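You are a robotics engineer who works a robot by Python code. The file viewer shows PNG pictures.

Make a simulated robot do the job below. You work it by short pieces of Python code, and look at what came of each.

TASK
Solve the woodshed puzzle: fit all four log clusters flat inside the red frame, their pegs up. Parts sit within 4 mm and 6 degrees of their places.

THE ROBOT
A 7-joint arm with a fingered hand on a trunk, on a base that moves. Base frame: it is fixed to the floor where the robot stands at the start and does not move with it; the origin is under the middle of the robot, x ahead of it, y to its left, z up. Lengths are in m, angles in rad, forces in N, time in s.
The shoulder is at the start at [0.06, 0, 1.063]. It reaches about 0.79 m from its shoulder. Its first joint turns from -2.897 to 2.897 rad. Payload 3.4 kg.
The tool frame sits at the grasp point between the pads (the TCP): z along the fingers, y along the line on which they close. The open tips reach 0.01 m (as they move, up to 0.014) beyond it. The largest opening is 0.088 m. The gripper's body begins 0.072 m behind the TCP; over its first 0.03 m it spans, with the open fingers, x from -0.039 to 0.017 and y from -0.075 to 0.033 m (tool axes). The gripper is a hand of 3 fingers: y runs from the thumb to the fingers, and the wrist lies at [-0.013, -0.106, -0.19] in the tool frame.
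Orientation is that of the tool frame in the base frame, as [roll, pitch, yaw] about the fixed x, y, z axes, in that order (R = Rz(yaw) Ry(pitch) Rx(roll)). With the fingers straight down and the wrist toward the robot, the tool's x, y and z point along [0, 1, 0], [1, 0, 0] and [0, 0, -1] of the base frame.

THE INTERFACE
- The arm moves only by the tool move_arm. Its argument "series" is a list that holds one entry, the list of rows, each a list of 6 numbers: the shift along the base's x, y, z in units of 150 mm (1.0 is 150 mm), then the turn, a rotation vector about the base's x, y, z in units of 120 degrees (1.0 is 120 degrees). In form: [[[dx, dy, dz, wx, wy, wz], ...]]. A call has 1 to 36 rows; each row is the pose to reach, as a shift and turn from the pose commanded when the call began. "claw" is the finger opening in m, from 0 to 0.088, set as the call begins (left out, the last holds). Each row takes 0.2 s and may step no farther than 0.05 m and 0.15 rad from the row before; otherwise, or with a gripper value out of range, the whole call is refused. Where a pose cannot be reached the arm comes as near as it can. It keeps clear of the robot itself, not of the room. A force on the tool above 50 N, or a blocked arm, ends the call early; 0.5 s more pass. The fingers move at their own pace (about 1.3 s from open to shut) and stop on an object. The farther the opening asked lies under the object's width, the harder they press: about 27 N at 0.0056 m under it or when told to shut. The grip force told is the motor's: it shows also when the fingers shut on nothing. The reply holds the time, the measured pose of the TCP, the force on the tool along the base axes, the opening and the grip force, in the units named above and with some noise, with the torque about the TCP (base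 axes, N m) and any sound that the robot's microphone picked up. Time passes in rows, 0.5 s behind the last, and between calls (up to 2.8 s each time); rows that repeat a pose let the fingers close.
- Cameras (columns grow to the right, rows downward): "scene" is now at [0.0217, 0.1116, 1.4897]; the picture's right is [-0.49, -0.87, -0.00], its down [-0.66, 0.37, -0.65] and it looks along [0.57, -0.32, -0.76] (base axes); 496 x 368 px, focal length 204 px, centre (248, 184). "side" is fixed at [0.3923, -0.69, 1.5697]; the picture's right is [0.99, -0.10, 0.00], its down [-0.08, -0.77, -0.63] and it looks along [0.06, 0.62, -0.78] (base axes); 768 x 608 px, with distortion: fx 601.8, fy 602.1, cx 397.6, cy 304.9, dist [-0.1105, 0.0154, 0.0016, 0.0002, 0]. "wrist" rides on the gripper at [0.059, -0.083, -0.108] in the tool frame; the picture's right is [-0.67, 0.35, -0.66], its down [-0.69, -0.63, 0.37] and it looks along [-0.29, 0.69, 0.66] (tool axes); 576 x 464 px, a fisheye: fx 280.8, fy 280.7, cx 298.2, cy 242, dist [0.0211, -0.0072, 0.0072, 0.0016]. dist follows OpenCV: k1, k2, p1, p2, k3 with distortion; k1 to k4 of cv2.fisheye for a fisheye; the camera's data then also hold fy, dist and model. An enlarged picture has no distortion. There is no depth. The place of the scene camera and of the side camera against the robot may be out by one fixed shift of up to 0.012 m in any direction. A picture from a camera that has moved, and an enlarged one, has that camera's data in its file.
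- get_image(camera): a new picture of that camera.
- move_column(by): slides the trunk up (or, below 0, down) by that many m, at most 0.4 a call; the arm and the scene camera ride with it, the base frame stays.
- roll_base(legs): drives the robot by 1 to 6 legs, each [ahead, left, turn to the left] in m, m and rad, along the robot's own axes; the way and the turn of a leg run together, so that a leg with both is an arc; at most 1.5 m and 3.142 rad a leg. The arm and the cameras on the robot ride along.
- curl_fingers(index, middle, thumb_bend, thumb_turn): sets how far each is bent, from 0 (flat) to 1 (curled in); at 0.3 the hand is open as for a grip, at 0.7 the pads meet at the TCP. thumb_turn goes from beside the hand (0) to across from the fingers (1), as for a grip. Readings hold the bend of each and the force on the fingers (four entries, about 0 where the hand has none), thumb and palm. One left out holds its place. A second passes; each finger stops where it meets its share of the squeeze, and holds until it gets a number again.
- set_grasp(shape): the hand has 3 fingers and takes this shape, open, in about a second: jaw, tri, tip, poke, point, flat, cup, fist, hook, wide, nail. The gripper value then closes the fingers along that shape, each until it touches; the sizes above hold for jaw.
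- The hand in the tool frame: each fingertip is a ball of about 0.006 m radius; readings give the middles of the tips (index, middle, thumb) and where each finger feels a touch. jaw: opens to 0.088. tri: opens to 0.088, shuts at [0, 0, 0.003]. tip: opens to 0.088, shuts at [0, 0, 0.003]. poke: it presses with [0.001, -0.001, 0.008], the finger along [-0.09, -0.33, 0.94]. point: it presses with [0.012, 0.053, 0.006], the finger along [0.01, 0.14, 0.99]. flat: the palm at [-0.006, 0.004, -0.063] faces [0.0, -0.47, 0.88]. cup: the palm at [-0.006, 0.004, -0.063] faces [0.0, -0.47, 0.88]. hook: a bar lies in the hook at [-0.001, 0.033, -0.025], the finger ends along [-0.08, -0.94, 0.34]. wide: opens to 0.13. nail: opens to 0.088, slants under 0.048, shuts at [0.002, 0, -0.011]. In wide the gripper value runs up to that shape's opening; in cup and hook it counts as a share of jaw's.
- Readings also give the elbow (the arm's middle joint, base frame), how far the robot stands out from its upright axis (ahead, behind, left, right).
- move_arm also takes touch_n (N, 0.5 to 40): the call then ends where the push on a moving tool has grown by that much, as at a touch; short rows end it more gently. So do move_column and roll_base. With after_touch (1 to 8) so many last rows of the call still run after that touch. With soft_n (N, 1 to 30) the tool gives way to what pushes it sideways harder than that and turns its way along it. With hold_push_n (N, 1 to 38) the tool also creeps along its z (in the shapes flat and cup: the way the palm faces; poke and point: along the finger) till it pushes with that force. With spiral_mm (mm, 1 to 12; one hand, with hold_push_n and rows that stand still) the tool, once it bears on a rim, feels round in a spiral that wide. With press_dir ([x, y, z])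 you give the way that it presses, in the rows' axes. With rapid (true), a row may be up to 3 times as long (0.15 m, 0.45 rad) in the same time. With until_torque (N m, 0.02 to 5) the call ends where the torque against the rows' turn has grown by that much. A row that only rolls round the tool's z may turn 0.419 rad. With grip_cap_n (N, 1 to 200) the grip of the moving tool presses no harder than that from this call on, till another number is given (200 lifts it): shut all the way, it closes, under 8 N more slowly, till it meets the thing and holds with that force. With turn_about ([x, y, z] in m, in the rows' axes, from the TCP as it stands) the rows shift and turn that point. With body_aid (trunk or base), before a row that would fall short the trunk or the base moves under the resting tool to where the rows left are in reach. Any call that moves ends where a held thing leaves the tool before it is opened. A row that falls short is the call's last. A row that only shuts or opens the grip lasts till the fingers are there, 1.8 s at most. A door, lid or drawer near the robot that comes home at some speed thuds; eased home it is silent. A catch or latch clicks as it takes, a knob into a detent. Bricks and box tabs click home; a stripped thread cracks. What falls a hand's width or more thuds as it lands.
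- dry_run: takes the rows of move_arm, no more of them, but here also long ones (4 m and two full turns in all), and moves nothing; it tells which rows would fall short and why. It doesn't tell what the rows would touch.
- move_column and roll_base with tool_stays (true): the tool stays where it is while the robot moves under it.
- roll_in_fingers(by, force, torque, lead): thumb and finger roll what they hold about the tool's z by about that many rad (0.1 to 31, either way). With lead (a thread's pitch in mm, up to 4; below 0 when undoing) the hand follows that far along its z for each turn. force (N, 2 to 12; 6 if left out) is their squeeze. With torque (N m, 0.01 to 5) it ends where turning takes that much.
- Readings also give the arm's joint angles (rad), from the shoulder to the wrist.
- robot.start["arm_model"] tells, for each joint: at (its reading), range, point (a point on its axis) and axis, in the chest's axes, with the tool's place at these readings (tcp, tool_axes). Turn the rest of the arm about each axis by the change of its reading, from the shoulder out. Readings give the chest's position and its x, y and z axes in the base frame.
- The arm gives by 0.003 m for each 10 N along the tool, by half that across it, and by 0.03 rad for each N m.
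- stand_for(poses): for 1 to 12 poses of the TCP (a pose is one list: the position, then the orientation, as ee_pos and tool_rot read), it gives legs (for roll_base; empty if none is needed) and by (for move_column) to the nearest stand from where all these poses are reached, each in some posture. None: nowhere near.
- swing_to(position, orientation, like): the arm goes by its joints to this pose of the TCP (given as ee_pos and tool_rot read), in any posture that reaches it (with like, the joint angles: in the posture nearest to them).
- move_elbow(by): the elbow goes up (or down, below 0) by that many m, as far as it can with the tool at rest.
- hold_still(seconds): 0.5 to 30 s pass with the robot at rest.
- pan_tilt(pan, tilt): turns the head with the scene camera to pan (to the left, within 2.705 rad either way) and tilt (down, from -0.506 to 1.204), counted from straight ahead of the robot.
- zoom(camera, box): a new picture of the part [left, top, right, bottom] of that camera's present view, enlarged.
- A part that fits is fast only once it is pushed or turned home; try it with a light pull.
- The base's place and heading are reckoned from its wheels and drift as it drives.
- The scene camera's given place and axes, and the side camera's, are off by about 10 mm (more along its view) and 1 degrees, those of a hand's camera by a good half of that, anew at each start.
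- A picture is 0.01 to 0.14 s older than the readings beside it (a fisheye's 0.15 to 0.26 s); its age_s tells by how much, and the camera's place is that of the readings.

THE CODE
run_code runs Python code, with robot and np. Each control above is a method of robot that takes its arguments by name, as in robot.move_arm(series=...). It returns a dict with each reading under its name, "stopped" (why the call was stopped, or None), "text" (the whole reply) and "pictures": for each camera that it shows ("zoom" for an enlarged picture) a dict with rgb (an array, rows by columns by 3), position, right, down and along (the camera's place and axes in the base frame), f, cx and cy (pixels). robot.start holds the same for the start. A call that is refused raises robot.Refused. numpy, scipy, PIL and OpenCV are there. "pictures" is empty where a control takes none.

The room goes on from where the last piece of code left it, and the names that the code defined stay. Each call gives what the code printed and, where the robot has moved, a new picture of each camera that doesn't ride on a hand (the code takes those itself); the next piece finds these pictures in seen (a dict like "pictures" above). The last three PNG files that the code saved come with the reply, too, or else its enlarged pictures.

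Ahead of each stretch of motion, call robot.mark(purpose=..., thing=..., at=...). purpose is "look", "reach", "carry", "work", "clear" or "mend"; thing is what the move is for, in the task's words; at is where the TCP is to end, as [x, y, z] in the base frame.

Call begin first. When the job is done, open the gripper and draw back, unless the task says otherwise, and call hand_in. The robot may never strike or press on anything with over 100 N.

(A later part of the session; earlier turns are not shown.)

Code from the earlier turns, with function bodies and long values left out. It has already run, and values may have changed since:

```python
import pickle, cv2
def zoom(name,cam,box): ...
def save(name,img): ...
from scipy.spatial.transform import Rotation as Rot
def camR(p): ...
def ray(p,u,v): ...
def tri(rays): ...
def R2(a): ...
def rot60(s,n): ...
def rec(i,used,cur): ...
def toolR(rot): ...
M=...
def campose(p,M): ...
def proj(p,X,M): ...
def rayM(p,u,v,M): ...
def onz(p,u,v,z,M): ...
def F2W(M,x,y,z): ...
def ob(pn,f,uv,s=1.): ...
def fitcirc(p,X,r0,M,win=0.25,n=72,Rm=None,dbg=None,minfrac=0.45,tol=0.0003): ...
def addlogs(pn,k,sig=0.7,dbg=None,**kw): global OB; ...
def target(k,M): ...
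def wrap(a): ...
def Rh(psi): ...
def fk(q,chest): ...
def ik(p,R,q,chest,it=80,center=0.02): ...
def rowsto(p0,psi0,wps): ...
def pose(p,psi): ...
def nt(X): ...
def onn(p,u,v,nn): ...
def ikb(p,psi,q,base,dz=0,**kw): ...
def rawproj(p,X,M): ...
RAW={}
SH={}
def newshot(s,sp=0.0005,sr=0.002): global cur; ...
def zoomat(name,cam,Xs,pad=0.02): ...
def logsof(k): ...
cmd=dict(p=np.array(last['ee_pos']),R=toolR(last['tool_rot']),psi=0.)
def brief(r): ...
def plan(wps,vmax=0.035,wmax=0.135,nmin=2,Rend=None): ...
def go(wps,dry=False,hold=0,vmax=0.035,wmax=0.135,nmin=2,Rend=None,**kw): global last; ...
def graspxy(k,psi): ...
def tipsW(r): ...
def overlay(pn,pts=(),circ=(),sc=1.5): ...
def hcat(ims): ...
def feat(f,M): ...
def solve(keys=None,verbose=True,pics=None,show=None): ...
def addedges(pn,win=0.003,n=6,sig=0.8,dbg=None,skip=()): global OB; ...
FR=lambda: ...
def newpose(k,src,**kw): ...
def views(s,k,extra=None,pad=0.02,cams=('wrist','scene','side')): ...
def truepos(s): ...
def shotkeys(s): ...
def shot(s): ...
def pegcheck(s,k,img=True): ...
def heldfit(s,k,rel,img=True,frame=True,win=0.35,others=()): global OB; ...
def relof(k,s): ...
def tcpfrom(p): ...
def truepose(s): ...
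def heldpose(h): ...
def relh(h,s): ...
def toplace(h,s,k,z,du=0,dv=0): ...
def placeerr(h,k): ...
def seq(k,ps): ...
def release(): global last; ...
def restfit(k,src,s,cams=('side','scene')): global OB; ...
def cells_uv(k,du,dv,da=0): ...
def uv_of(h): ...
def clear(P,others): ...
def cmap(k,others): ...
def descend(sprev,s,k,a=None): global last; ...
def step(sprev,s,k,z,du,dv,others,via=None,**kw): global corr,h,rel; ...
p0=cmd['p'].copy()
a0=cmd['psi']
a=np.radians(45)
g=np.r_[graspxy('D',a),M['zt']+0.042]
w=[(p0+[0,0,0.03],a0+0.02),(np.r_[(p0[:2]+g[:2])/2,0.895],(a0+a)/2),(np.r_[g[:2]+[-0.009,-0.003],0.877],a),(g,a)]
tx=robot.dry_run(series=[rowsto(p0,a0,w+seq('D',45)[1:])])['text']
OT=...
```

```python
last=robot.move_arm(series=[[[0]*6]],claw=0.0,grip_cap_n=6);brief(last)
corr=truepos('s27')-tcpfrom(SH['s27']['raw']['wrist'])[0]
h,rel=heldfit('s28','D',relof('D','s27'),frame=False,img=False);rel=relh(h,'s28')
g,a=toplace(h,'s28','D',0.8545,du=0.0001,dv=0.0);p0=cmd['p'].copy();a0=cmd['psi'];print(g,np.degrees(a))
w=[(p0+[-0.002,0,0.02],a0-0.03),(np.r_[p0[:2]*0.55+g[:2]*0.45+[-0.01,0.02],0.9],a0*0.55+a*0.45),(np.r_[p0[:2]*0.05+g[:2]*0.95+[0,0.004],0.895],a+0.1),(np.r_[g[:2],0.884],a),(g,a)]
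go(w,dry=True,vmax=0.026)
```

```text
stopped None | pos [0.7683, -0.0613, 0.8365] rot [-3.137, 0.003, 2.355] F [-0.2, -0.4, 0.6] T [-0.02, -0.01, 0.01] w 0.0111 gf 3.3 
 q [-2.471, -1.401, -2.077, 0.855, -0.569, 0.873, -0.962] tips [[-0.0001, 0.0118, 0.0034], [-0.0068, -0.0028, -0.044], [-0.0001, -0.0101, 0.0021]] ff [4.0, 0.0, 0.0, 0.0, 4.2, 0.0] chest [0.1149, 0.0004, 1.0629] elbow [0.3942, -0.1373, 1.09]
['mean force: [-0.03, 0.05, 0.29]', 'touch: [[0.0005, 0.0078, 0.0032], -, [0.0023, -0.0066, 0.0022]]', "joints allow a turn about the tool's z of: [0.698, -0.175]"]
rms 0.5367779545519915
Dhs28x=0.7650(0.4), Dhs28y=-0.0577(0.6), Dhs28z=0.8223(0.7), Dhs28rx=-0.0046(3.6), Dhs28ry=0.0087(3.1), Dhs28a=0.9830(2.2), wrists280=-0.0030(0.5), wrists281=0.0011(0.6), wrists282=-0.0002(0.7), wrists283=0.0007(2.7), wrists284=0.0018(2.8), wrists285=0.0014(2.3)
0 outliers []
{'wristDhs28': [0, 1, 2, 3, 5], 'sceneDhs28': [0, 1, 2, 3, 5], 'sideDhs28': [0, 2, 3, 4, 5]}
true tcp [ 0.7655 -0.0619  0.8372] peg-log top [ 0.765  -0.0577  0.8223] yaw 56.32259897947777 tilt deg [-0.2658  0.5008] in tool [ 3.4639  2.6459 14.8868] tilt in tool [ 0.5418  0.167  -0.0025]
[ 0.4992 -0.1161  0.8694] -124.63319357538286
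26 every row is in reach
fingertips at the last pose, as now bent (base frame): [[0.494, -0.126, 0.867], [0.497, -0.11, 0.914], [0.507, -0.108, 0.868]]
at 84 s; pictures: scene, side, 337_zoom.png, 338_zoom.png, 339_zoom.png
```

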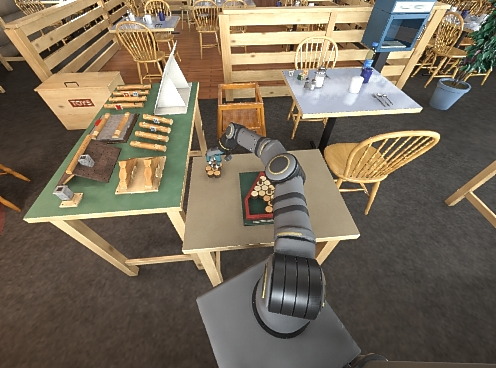

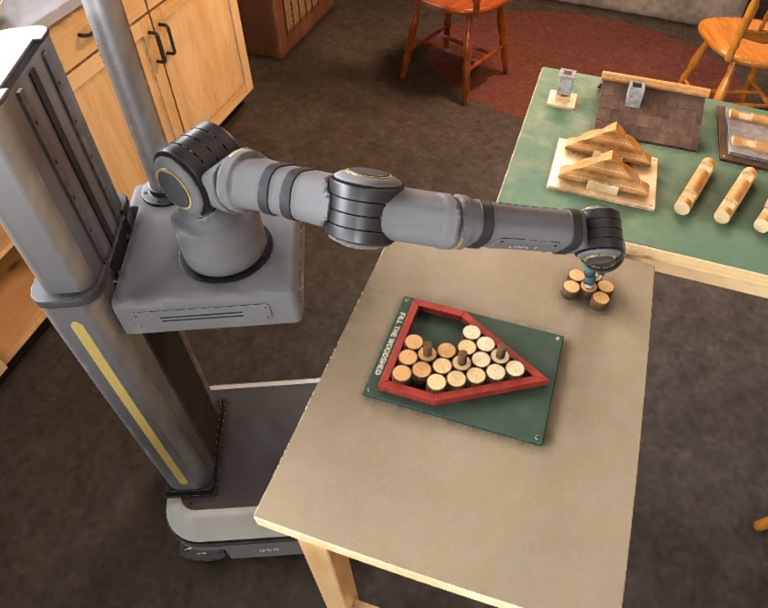

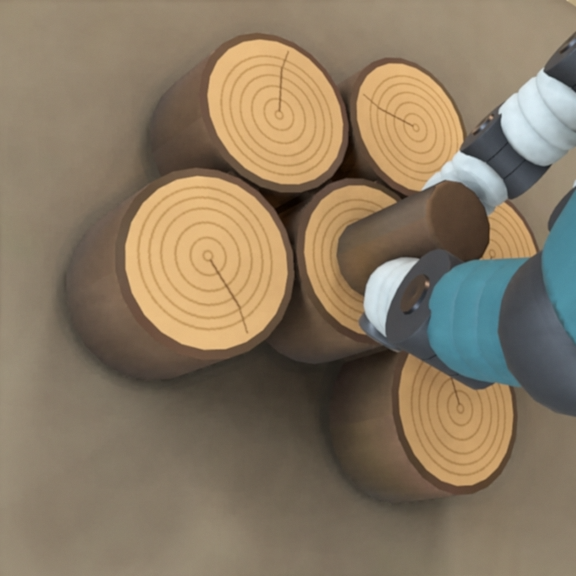

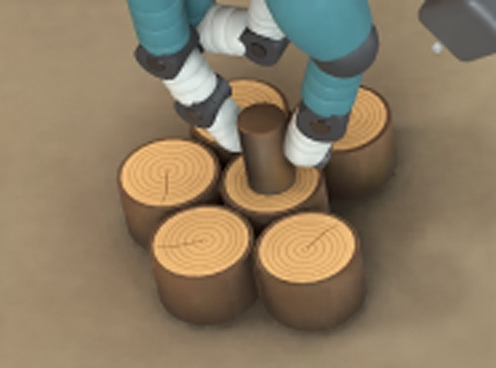

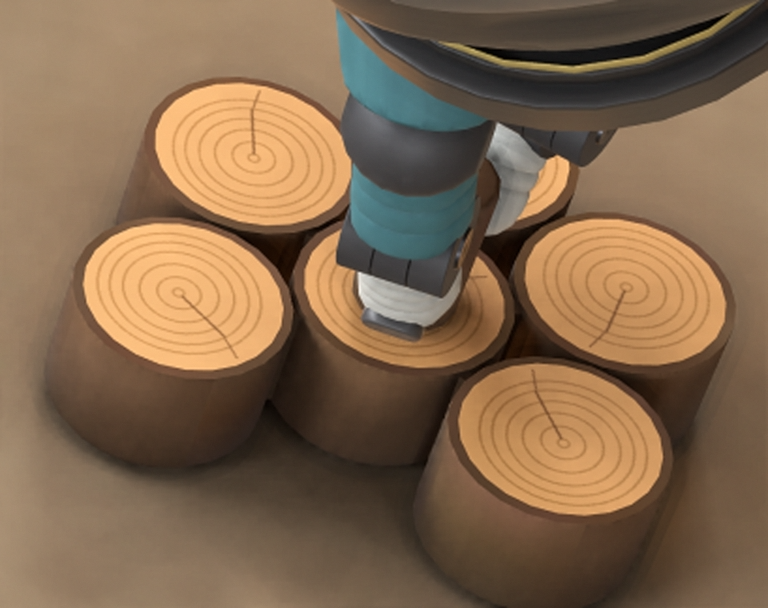

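```python
h2,rel2=heldfit('s29','D',rel,frame=False,img=True);print(relh(h2,'s29')[0]*1000,rel[0]*1000,RAW['wrist']['age_s'])
print(np.abs(cv2.GaussianBlur(RAW['wrist']['rgb'].astype(float)-SH['s28']['raw']['wrist']['rgb'],(0,0),1)).max())
```

```text
rms 0.5383842212736816
Dhs29x=0.7650(0.4), Dhs29y=-0.0576(0.6), Dhs29z=0.8222(0.7), Dhs29rx=-0.0042(3.6), Dhs29ry=0.0090(3.1), Dhs29a=0.9831(2.2), wrists290=-0.0030(0.5), wrists291=0.0011(0.6), wrists292=-0.0002(0.7), wrists293=0.0007(2.7), wrists294=0.0017(2.8), wrists295=0.0013(2.3)
0 outliers []
{'wristDhs29': [0, 1, 2, 3, 5], 'sceneDhs29': [0, 1, 2, 3, 5], 'sideDhs29': [0, 2, 3, 4, 5]}
true tcp [ 0.7655 -0.0619  0.8373] peg-log top [ 0.765  -0.0576  0.8222] yaw 56.32830515003539 tilt deg [-0.2413  0.518 ] in tool [ 3.4901  2.7135 15.0278] tilt in tool [ 0.5367  0.1964 -0.0026]
[ 3.4901  2.7135 15.0278] [ 3.4639  2.6459 14.8868] 0.192
8.941030710857408
at 84 s; pictures: m2.png
```

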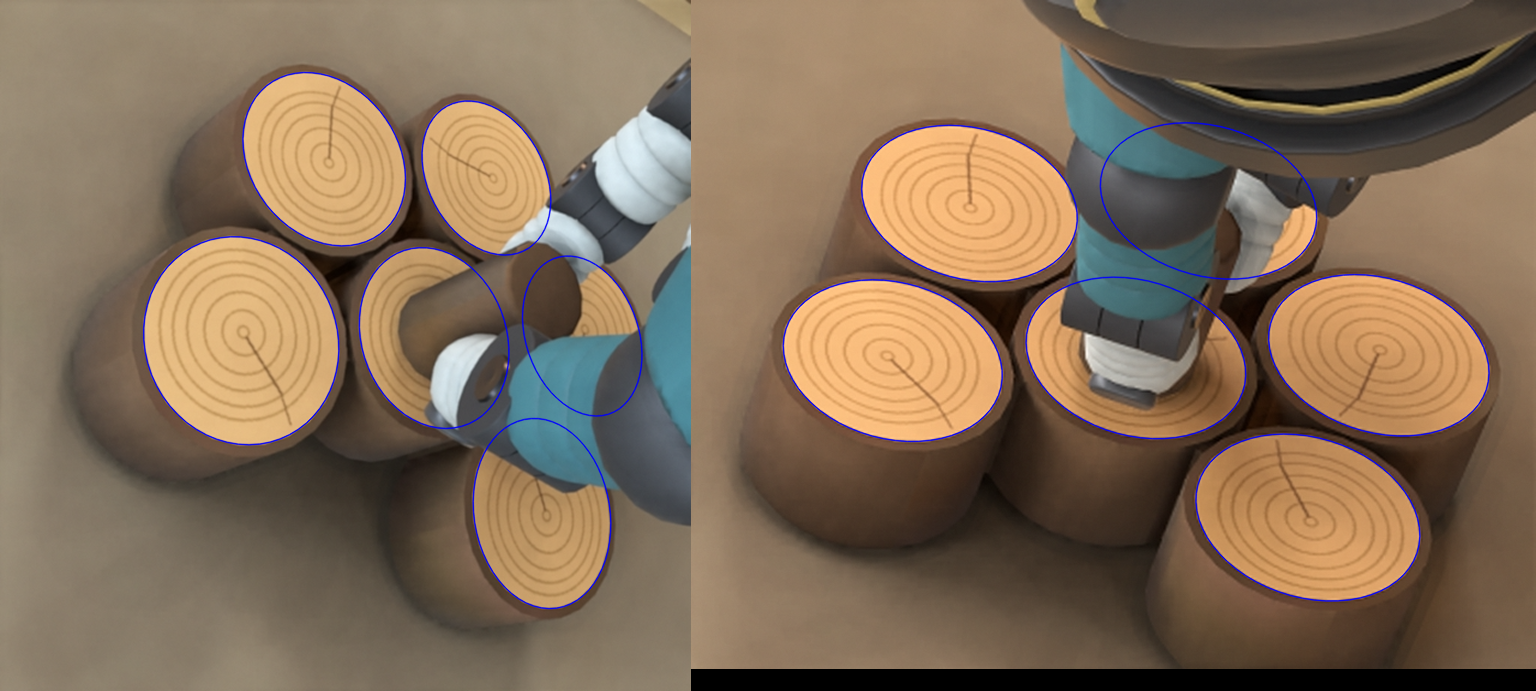

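```python
robot.mark(purpose='carry',thing='log cluster (far left)',at=[g[0],g[1],0.844])
go([(p0+[-0.002,0,0.016],a0-0.02)],vmax=0.008)
h,rel=heldfit('s30','D',rel,frame=False,img=True);rel=relh(h,'s30')
```

```text
stopped None | pos [0.7655, -0.0622, 0.8549] rot [-3.135, 0.005, 2.342] F [-0.2, 0.5, -0.6] T [0.02, -0.02, 0.0] w 0.0109 gf 3.2 
 q [-2.445, -1.351, -2.075, 0.915, -0.571, 0.866, -0.916] tips [[-0.0001, 0.0118, 0.0034], [-0.0069, -0.0027, -0.0454], [-0.0001, -0.0101, 0.0021]] ff [2.6, 0.0, 0.0, 0.0, 2.5, 0.0] chest [0.1149, 0.0004, 1.0629] elbow [0.3901, -0.1405, 1.1036]
['touch: [[0.0014, 0.0084, 0.0025], -, [0.0, -0.0055, 0.0033]]', "joints allow a turn about the tool's z of: [0.698, -0.175]"]
meas-cmd mm [ 1.9621 -0.2869  1.7313] deg [-0.4685  0.0725  0.3317]
rms 0.3941890902358975
Dhs30x=0.7625(0.3), Dhs30y=-0.0577(0.6), Dhs30z=0.8387(0.7), Dhs30rx=-0.0399(3.5), Dhs30ry=0.0046(3.0), Dhs30a=0.9672(2.2), wrists300=-0.0021(0.5), wrists301=0.0008(0.6), wrists302=0.0002(0.7), wrists303=0.0007(2.7), wrists304=0.0008(2.7), wrists305=0.0013(2.3)
0 outliers []
{'wristDhs30': [0, 1, 2, 3, 5], 'sceneDhs30': [0, 1, 2, 3, 4, 5], 'sideDhs30': [0, 2, 3, 4, 5]}
true tcp [ 0.7627 -0.0614  0.8542] peg-log top [ 0.7625 -0.0577  0.8387] yaw 55.41818304002336 tilt deg [-2.2839  0.2628] in tool [ 2.8644  2.5433 15.4273] tilt in tool [ 1.7798 -1.4553 -0.0012]
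at 85 s; pictures: scene, side, m2.png
```

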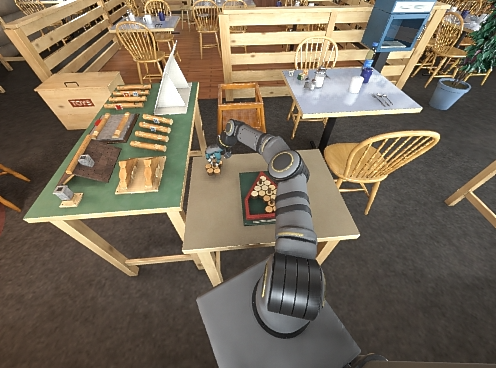

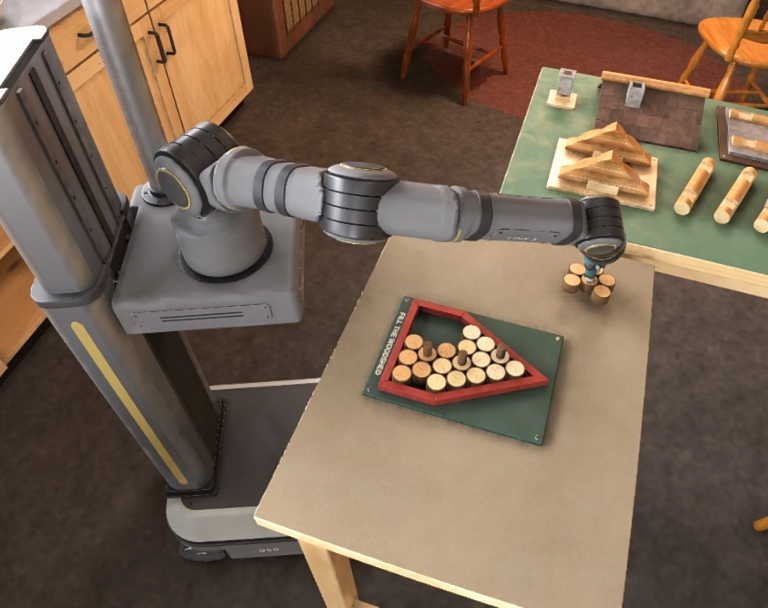

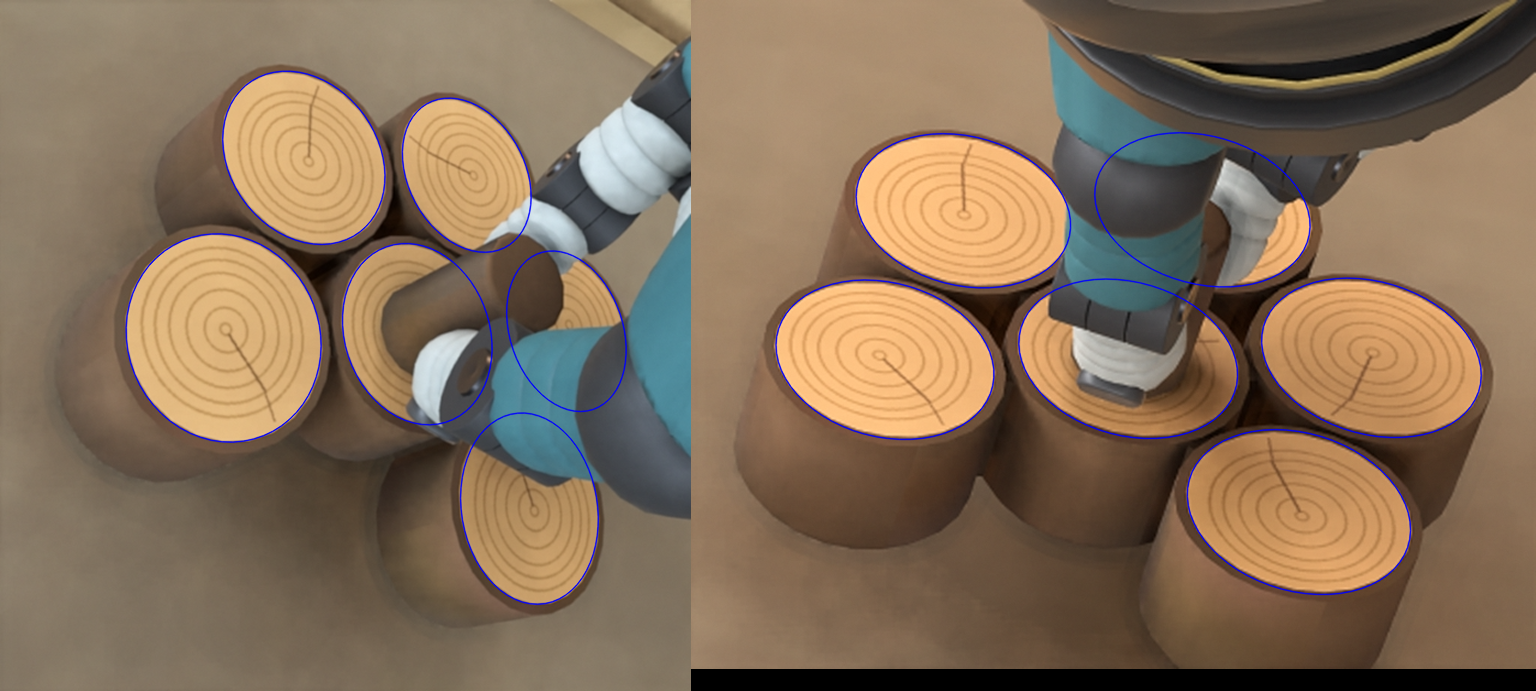

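```python
cmd['p']=truepos('s30')
go([(cmd['p']+[-0.003,0,0.008],cmd['psi']-0.04)],nmin=3,grip_cap_n=7.5)
h,rel=heldfit('s31','D',rel,frame=False,img=True);rel=relh(h,'s31')
```

```text
stopped None | pos [0.7632, -0.0627, 0.8604] rot [-3.14, 0.005, 2.297] F [-0.7, -0.7, -1.1] T [0.0, 0.04, -0.01] w 0.0109 gf 3.4 
 q [-2.414, -1.311, -2.086, 0.986, -0.572, 0.82, -0.852] tips [[-0.0001, 0.0118, 0.0034], [-0.0069, -0.0027, -0.0454], [-0.0001, -0.0101, 0.0021]] ff [2.6, 0.0, 0.0, 0.0, 2.4, 0.1] chest [0.1149, 0.0004, 1.0629] elbow [0.3854, -0.1488, 1.1124]
['touch: [[0.0009, 0.0084, 0.0024], -, [0.0013, -0.005, 0.0028]]', "joints allow a turn about the tool's z of: [0.698, -0.349]"]
meas-cmd mm [ 3.4819 -1.2931 -1.7506] deg [-0.2748 -0.1219  0.0459]
rms 0.5302635190361531
Dhs31x=0.7599(0.4), Dhs31y=-0.0582(0.6), Dhs31z=0.8452(0.7), Dhs31rx=-0.0390(3.4), Dhs31ry=0.0034(3.0), Dhs31a=0.9231(2.2), wrists310=-0.0029(0.5), wrists311=0.0012(0.7), wrists312=0.0003(0.7), wrists313=0.0007(2.7), wrists314=0.0007(2.7), wrists315=0.0024(2.4)
0 outliers []
{'wristDhs31': [0, 1, 2, 3, 5], 'sceneDhs31': [0, 1, 2, 3, 4, 5], 'sideDhs31': [0, 2, 3, 4, 5]}
true tcp [ 0.7598 -0.062   0.8606] peg-log top [ 0.7599 -0.0582  0.8452] yaw 52.89026748134594 tilt deg [-2.2357  0.1951] in tool [ 2.8657  2.5763 15.4181] tilt in tool [ 1.6317 -1.5408 -0.006 ]
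at 86 s; pictures: scene, side, m2.png
```

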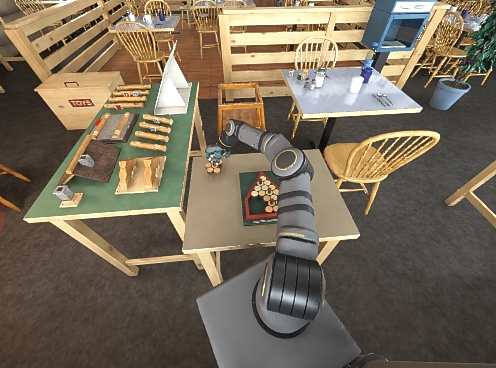

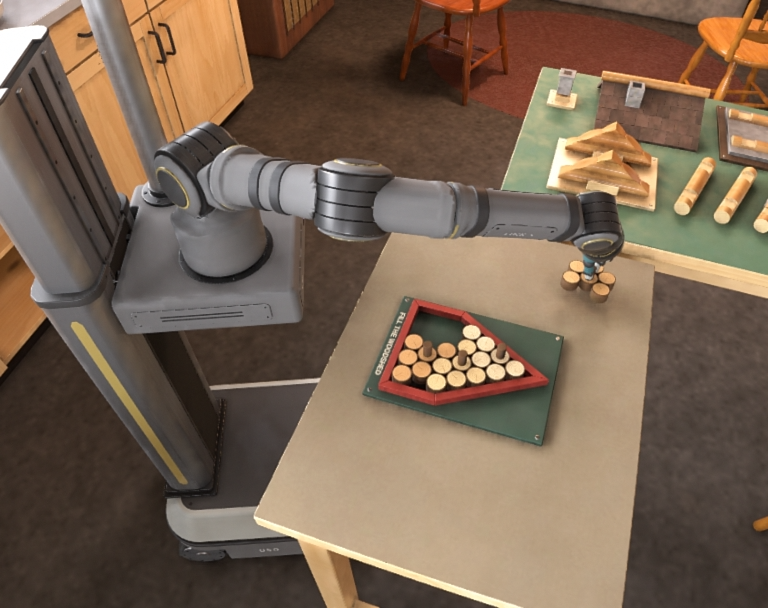

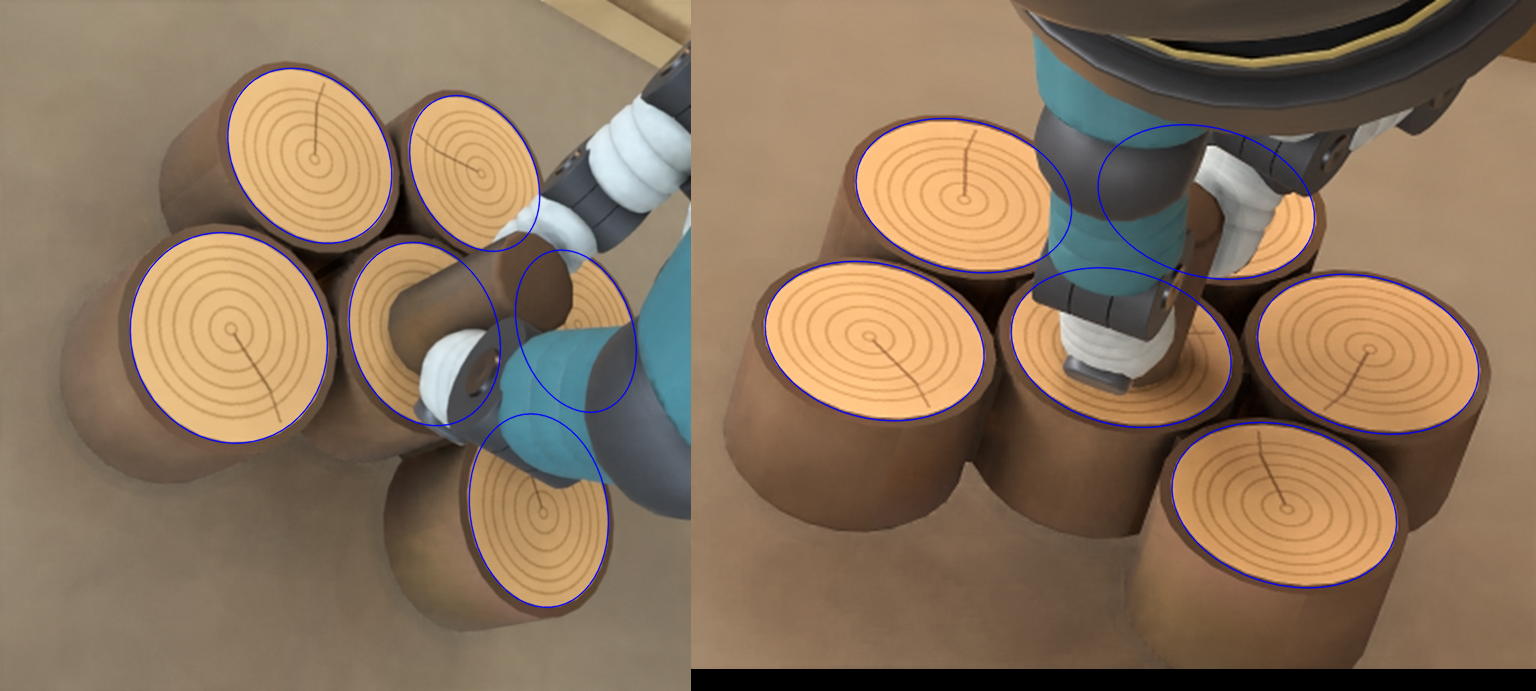

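```python
def toplace6(h,s,k,z,du=0,dv=0,gain=1):
    p_,R_=truepose(s);X,Rw=heldpose(h);xy,ta=target(k,M);xy=xy+R2(M['fa'])@[du,dv]
    dpsi=wrap(ta-M[h+'a']);cmd['p']=p_.copy()
    dR=Rot.from_rotvec([0,0,dpsi]).as_matrix()@Rot.from_rotvec(-gain*np.array([M[h+'rx'],M[h+'ry'],0])).as_matrix()
    return np.r_[xy,z]-dR@(X-p_),cmd['psi']+dpsi,dR@cmd['R']
g,a,Re=toplace6(h,'s31','D',0.856,du=0.0001,dv=0.0);p0=cmd['p'].copy();a0=cmd['psi'];print(g,np.degrees(a))
w=[(np.r_[p0[:2]*0.55+g[:2]*0.45+[-0.01,0.02],0.897],a0*0.55+a*0.45),(np.r_[p0[:2]*0.05+g[:2]*0.95+[0,0.004],0.893],a+0.1),(np.r_[g[:2],0.883],a),(g,a)]
rows,_=plan(w,0.02,0.11,Rend=Re);tx=robot.dry_run(series=[rows])['text'];print(len(rows),tx)
if tx.startswith('every') and len(rows)<=36:
    go(w,vmax=0.02,wmax=0.11,Rend=Re)
    corr=np.array([-0.001,0.001,0.])
    h,rel=heldfit('s32','D',rel);rel=relh(h,'s32');placeerr(h,'D');print(clear(uv_of(h),[uv_of(o) for o in OT])*1000)
```

```text
[ 0.4996 -0.1159  0.8713] -124.63860884803597
30 every row is in reach
fingertips at the last pose, as now bent (base frame): [[0.495, -0.126, 0.87], [0.498, -0.108, 0.917], [0.508, -0.108, 0.87]]
stopped None | pos [0.5024, -0.1164, 0.8718] rot [3.118, -0.026, -0.605] F [0.2, -0.3, -0.7] T [-0.02, -0.04, 0.04] w 0.0101 gf 3.4 
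 q [-2.316, -0.726, -2.218, 1.965, -1.065, 1.473, 2.831] tips [[-0.0001, 0.0118, 0.0034], [-0.0072, -0.0014, -0.0472], [-0.0001, -0.0101, 0.0021]] ff [2.7, 0.1, 0.0, 0.0, 2.5, 0.0] chest [0.1145, 0.0005, 1.0631] elbow [0.3222, -0.1196, 1.2453]
['touch: [[0.0006, 0.0079, 0.0032], -, [0.002, -0.0051, 0.0029]]', "joints allow a turn about the tool's z of: [0.524, -3.491]"]
meas-cmd mm [ 2.8395 -0.5111  0.5291] deg [ 0.2589 -0.1139 -0.0399]
wristFs32 {'in0': (4, 1.16), 'outb0': (6, -1.01), 'outb1': (6, -1.03), 'out2': (6, 0.42)}
sceneFs32 {'in0': (1, -0.17), 'outb0': (6, 0.28), 'out1': (2, 0.24), 'out2': (6, 0.11), 'outb4': (3, -0.32)}
rms 0.22112806299281235
Dhs32x=0.5032(0.1), Dhs32y=-0.1176(0.1), Dhs32z=0.8566(0.1), Dhs32rx=0.0378(3.7), Dhs32ry=0.0093(3.3), Dhs32a=-2.0024(1.8), wrists320=-0.0003(0.4), wrists321=0.0018(0.4), wrists322=0.0001(0.4), wrists323=-0.0001(2.0), wrists324=0.0002(2.2), wrists325=-0.0008(1.8)
0 outliers []
{'wristDhs32': [0, 1, 2, 3, 5], 'sceneDhs32': [1, 3, 4, 5], 'sideDhs32': [0, 1, 2, 3, 4, 5]}
true tcp [ 0.5017 -0.1134  0.8727] peg-log top [ 0.5032 -0.1176  0.8566] yaw -114.72730579125735 tilt deg [2.1646 0.5329] in tool [ 3.2315  2.2421 16.1919] tilt in tool [ 1.4747 -1.6717 -0.0087]
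place error u,v mm [-3.3017  1.4269] deg -1.4167111953522746
[-3.0188 -2.2263 80.6291 79.2     1.9697  0.3728  2.2648  2.6879]
at 93 s; pictures: scene, side, m2.png
```

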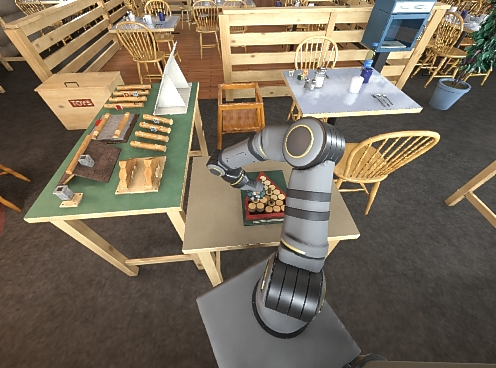

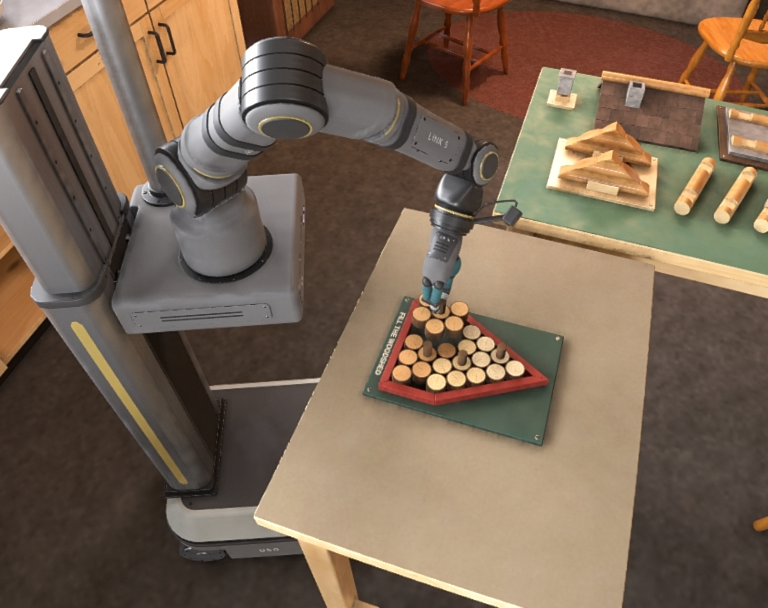

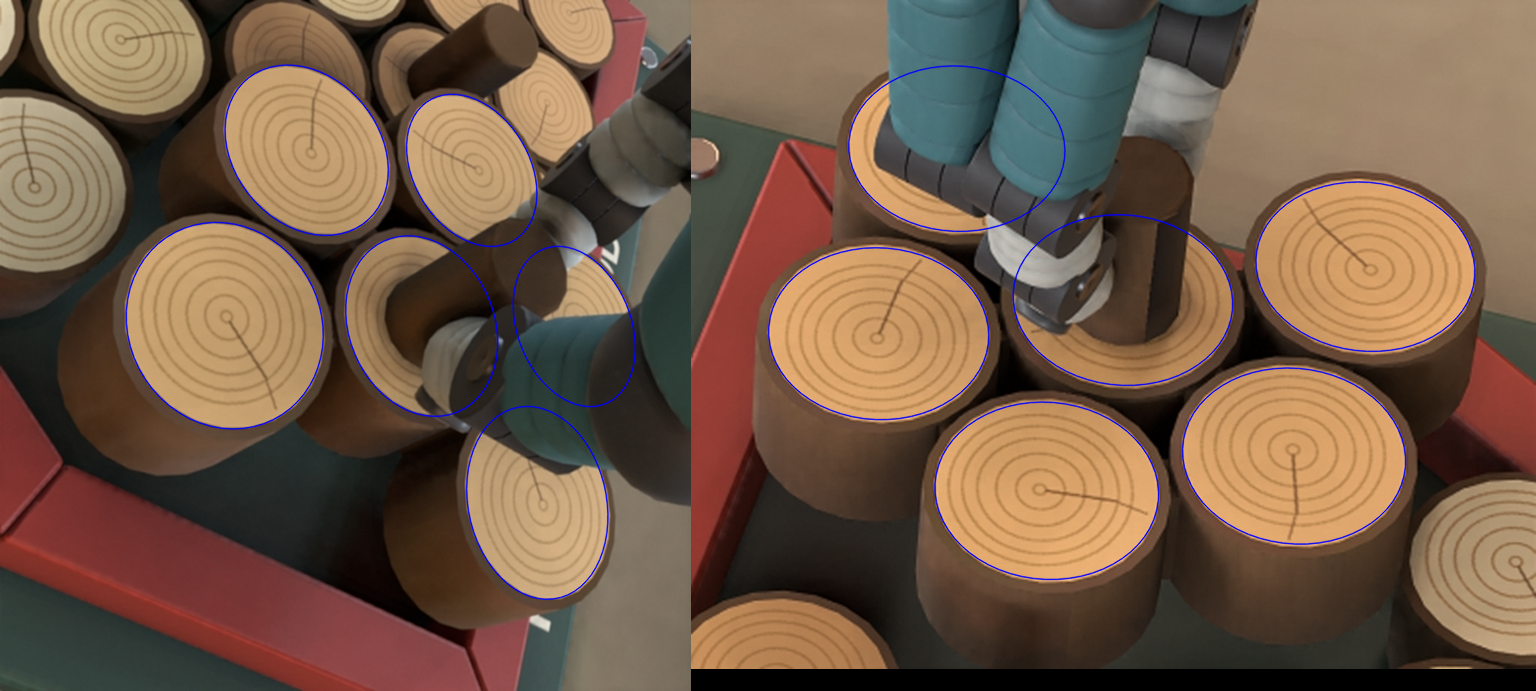

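```python
def botuv(h):
    nrm=heldpose(h)[1][:,2];return uv_of(h)-0.019*(R2(M['fa']).T@nrm[:2])
def rep(h):
    print('bottom clear',clear(botuv(h),[uv_of(o) for o in OT])*1000,'bottom err',(botuv(h)-cells_uv('D',0,0)).mean(0)*1000,'low z',min(feat(('hlog',h,i),M)[2] for i in range(6))-0.02)
rep(h)
g,a,Re=toplace6(h,'s32','D',0.8528,du=0.0001,dv=0.0005,gain=0)
go([(g,a)],vmax=0.002,Rend=Re)
corr=truepos('s32')-tcpfrom(SH['s32']['raw']['wrist'])[0]
h,rel=heldfit('s33','D',rel);rel=relh(h,'s33');placeerr(h,'D');rep(h)
```

```text
bottom clear [-3.6079 -2.5126 81.3625 79.7891  1.5235  0.5404  2.9743  3.3843] bottom err [-3.8947  0.8553] low z 0.8355256562954395
stopped None | pos [0.4996, -0.1177, 0.869] rot [3.116, -0.026, -0.582] F [0.5, 0.5, 0.3] T [-0.01, -0.01, -0.01] w 0.0101 gf 3.9 
 q [-2.306, -0.723, -2.22, 1.983, -1.084, 1.457, 2.82] tips [[-0.0001, 0.0118, 0.0034], [-0.0072, -0.0014, -0.0472], [-0.0001, -0.0101, 0.0021]] ff [2.7, 0.0, 0.0, 0.1, 2.5, 0.1] chest [0.1145, 0.0005, 1.0631] elbow [0.3193, -0.1212, 1.2412]
['touch: [[0.0008, 0.0077, 0.0032], -, [0.0018, -0.0055, 0.0025]]', "joints allow a turn about the tool's z of: [0.524, -3.491]"]
meas-cmd mm [ 0.1867 -1.5046  0.1473] deg [ 0.1658 -0.0448 -0.1419]
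wristFs33 {'in0': (3, -0.03), 'outb0': (6, 0.1), 'outb1': (6, 1.38), 'out2': (6, 0.01)}
sceneFs33 {'in0': (2, -0.2), 'outb0': (6, 0.31), 'out1': (2, 0.24), 'out2': (6, 0.11), 'outb4': (4, -0.31)}
rms 0.2769179359538024
Dhs33x=0.5011(0.0), Dhs33y=-0.1201(0.1), Dhs33z=0.8535(0.1), Dhs33rx=0.0398(3.7), Dhs33ry=0.0133(3.3), Dhs33a=-1.9809(1.8), wrists330=-0.0011(0.4), wrists331=0.0019(0.4), wrists332=0.0006(0.4), wrists333=0.0011(2.1), wrists334=0.0015(2.3), wrists335=-0.0035(1.9)
0 outliers []
{'wristDhs33': [0, 1, 2, 3, 5], 'sceneDhs33': [1, 3, 4, 5], 'sideDhs33': [0, 1, 2, 3, 4, 5]}
true tcp [ 0.4995 -0.1159  0.8696] peg-log top [ 0.5011 -0.1201  0.8535] yaw -113.4995589633763 tilt deg [2.2797 0.7615] in tool [ 3.2222  2.2658 16.1819] tilt in tool [ 1.4782 -1.8952 -0.0137]
place error u,v mm [-0.2334  0.4544] deg -0.18896436747122572
bottom clear [ 0.0091  0.3393 79.5576 76.7173  0.7815  2.2713  1.3256  2.7061] bottom err [-0.8301 -0.0951] low z 0.8323158566533072
at 94 s; pictures: scene, side, m2.png
```

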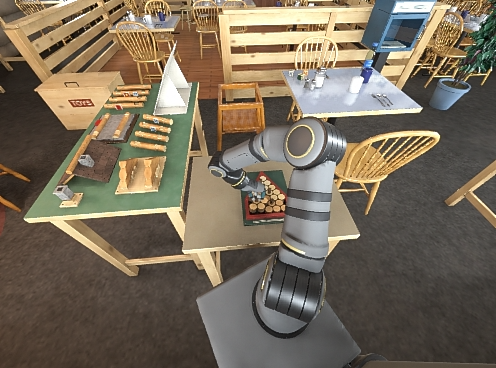

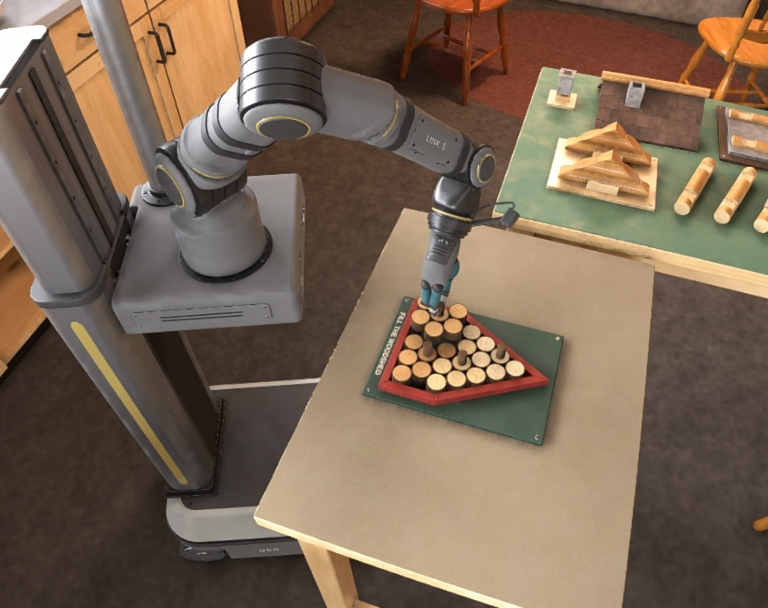

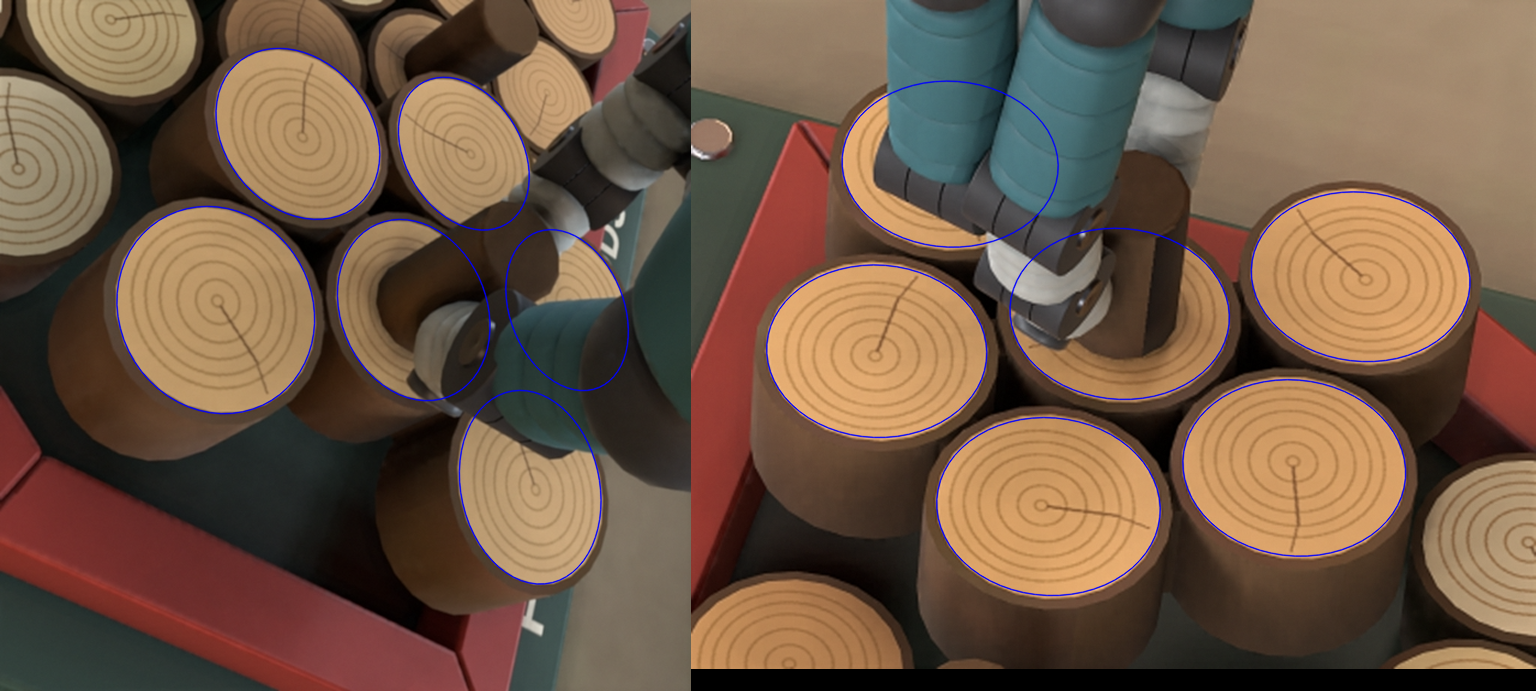

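```python
g,a,Re=toplace6(h,'s33','D',0.8448,du=0.0006,dv=0.0005,gain=0)
go([(g,a)],vmax=0.0025,Rend=Re,touch_n=2)
if last['stopped']: cmd['R']=Re
corr=truepos('s33')-tcpfrom(SH['s33']['raw']['wrist'])[0]
h,rel=heldfit('s34','D',rel);rel=relh(h,'s34');placeerr(h,'D');rep(h)
```

```text
stopped None | pos [0.4995, -0.1191, 0.8612] rot [3.116, -0.026, -0.582] F [0.3, 0.3, -0.8] T [0.01, -0.04, 0.01] w 0.0101 gf 3.8 
 q [-2.314, -0.742, -2.232, 1.986, -1.1, 1.445, 2.836] tips [[-0.0001, 0.0118, 0.0034], [-0.0072, -0.0014, -0.0472], [-0.0001, -0.0101, 0.0021]] ff [2.7, 0.1, 0.1, 0.1, 2.5, 0.0] chest [0.1146, 0.0005, 1.0631] elbow [0.3224, -0.1214, 1.2432]
['touch: [[0.0012, 0.0081, 0.0023], -, [0.0033, -0.0049, 0.0029]]', "joints allow a turn about the tool's z of: [0.524, -3.491]"]
meas-cmd mm [ 0.2579 -2.444   0.353 ] deg [ 0.1659 -0.0446 -0.3308]
wristFs34 {'in0': (4, -0.68), 'outb0': (6, 0.83), 'outb1': (6, -0.46), 'out2': (6, -2.03)}
sceneFs34 {'outb0': (6, 0.33), 'out1': (2, 0.24), 'out2': (6, 0.14), 'in4': (1, 0.18), 'outb4': (4, -0.35)}
rms 0.2721846164338484
Dhs34x=0.5004(0.1), Dhs34y=-0.1210(0.1), Dhs34z=0.8460(0.1), Dhs34rx=0.0374(3.7), Dhs34ry=0.0083(3.3), Dhs34a=-1.9793(1.8), wrists340=0.0003(0.4), wrists341=0.0015(0.4), wrists342=0.0012(0.4), wrists343=-0.0034(2.4), wrists344=-0.0010(2.3), wrists345=-0.0008(1.8)
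0 outliers []
{'wristDhs34': [0, 1, 2, 3, 5], 'sceneDhs34': [1, 3, 4, 5], 'sideDhs34': [0, 1, 2, 3, 4, 5]}
true tcp [ 0.4987 -0.1169  0.8619] peg-log top [ 0.5004 -0.121   0.846 ] yaw -113.40289428906327 tilt deg [2.1414 0.473 ] in tool [ 3.2735  2.0966 16.0435] tilt in tool [ 1.5277 -1.5733 -0.0062]
place error u,v mm [0.8911 0.2113] deg -0.09229969315818028
bottom clear [ 1.1792  1.3603 78.67   75.5883  0.6671  2.4348  0.659   2.2875] bottom err [ 0.2987 -0.2234] low z 0.8249683764334703
at 95 s; pictures: scene, side, m2.png
```

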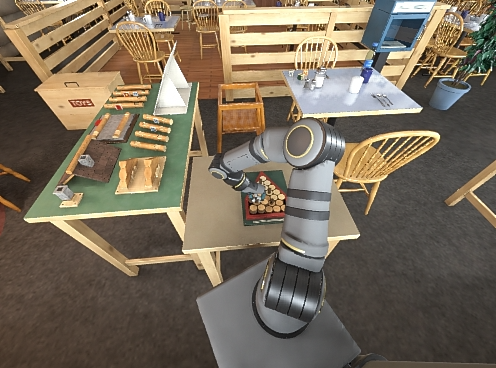

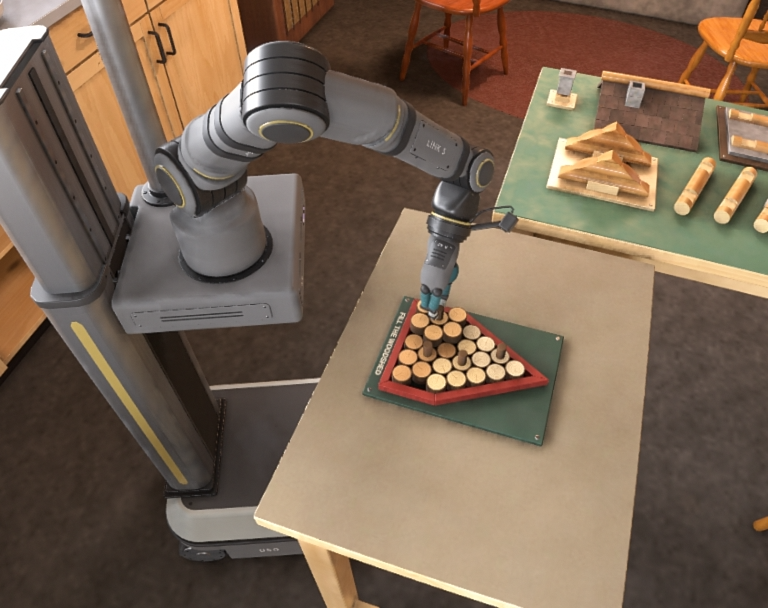

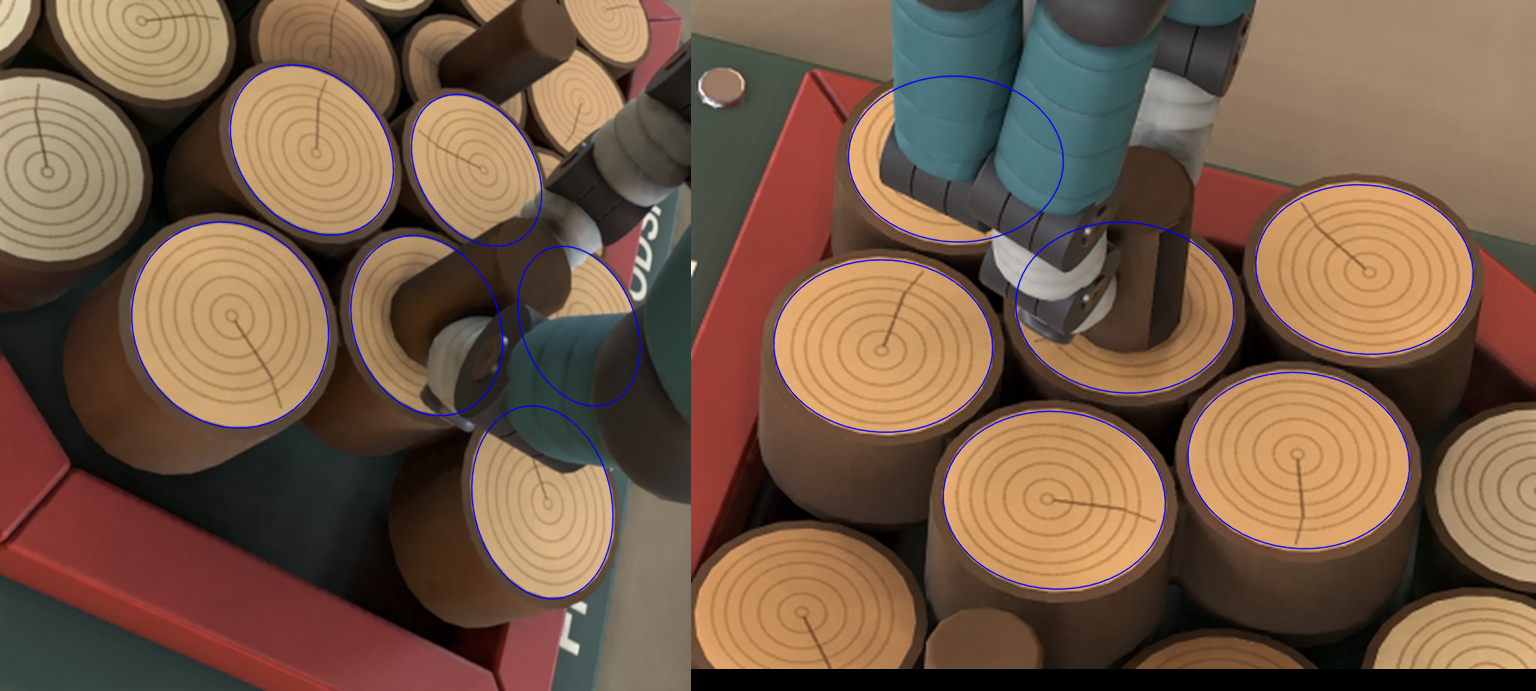

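```python
g,a,Re=toplace6(h,'s34','D',0.8285,du=0.0005,dv=0.0003,gain=0)
go([(g,a)],vmax=0.003,Rend=Re,touch_n=2.5)
if last['stopped']: cmd['R']=Re
corr=truepos('s34')-tcpfrom(SH['s34']['raw']['wrist'])[0]
h,rel=heldfit('s35','D',rel);rel=relh(h,'s35');placeerr(h,'D');rep(h)
```

```text
stopped stopped in row 8: the force on the tool changed by as much as was asked; the commanded pose now lies on the row's line, as far along as the tool got | pos [0.4999, -0.1192, 0.8443] rot [3.118, -0.026, -0.574] F [-1.1, 0.4, 0.3] T [-0.01, -0.02, -0.01] w 0.0102 gf 4.1 
 q [-2.335, -0.787, -2.262, 1.981, -1.14, 1.426, 2.862] tips [[-0.0001, 0.0112, 0.0032], [-0.007, -0.002, -0.0459], [-0.0001, -0.0096, 0.0036]] ff [3.5, 0.1, 0.1, 0.1, 3.1, 0.0] chest [0.1145, 0.0005, 1.0631] elbow [0.3309, -0.1259, 1.231]
['touch: [[0.0019, 0.0066, 0.0032], -, [0.0021, -0.0063, 0.003]]', "joints allow a turn about the tool's z of: [0.524, -3.491]", "stopped in row 8: the force on the tool changed by as much as was asked; the commanded pose now lies on the row's line, as far along as the tool got"]
meas-cmd mm [ 0.9479 -2.6575 -0.0951] deg [ 0.2623 -0.106   0.0383]
wristFs35 {'in0': (2, 1.3), 'outb0': (6, -0.99), 'outb1': (6, -0.85), 'out2': (5, 1.38)}
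sceneFs35 {'outb0': (6, 0.28), 'out1': (3, 0.36), 'out2': (6, 0.19), 'outb4': (3, -0.45)}
rms 0.24616935765441522
Dhs35x=0.5021(0.1), Dhs35y=-0.1216(0.1), Dhs35z=0.8297(0.1), Dhs35rx=0.0012(4.1), Dhs35ry=0.0056(3.3), Dhs35a=-1.9915(1.9), wrists350=0.0003(0.4), wrists351=0.0021(0.4), wrists352=0.0005(0.4), wrists353=0.0008(2.3), wrists354=0.0009(2.4), wrists355=0.0001(1.9)
0 outliers []
{'wristDhs35': [0, 1, 2, 3, 5], 'sceneDhs35': [1, 3, 4, 5], 'sideDhs35': [0, 1, 2, 3, 4]}
true tcp [ 0.4996 -0.1171  0.8443] peg-log top [ 0.5021 -0.1216  0.8297] yaw -114.10563327905253 tilt deg [0.0703 0.3231] in tool [ 4.1941  2.0882 14.7342] tilt in tool [-0.1164 -0.3094 -0.0105]
place error u,v mm [0.7728 1.9789] deg -0.7950386831474461
bottom clear [ 1.3384  0.9292 76.9982 75.0841  2.5698  0.0488 -0.6645  0.2116] bottom err [0.7933 1.8019] low z 0.8095277396567836
at 98 s; pictures: scene, side, m2.png
```

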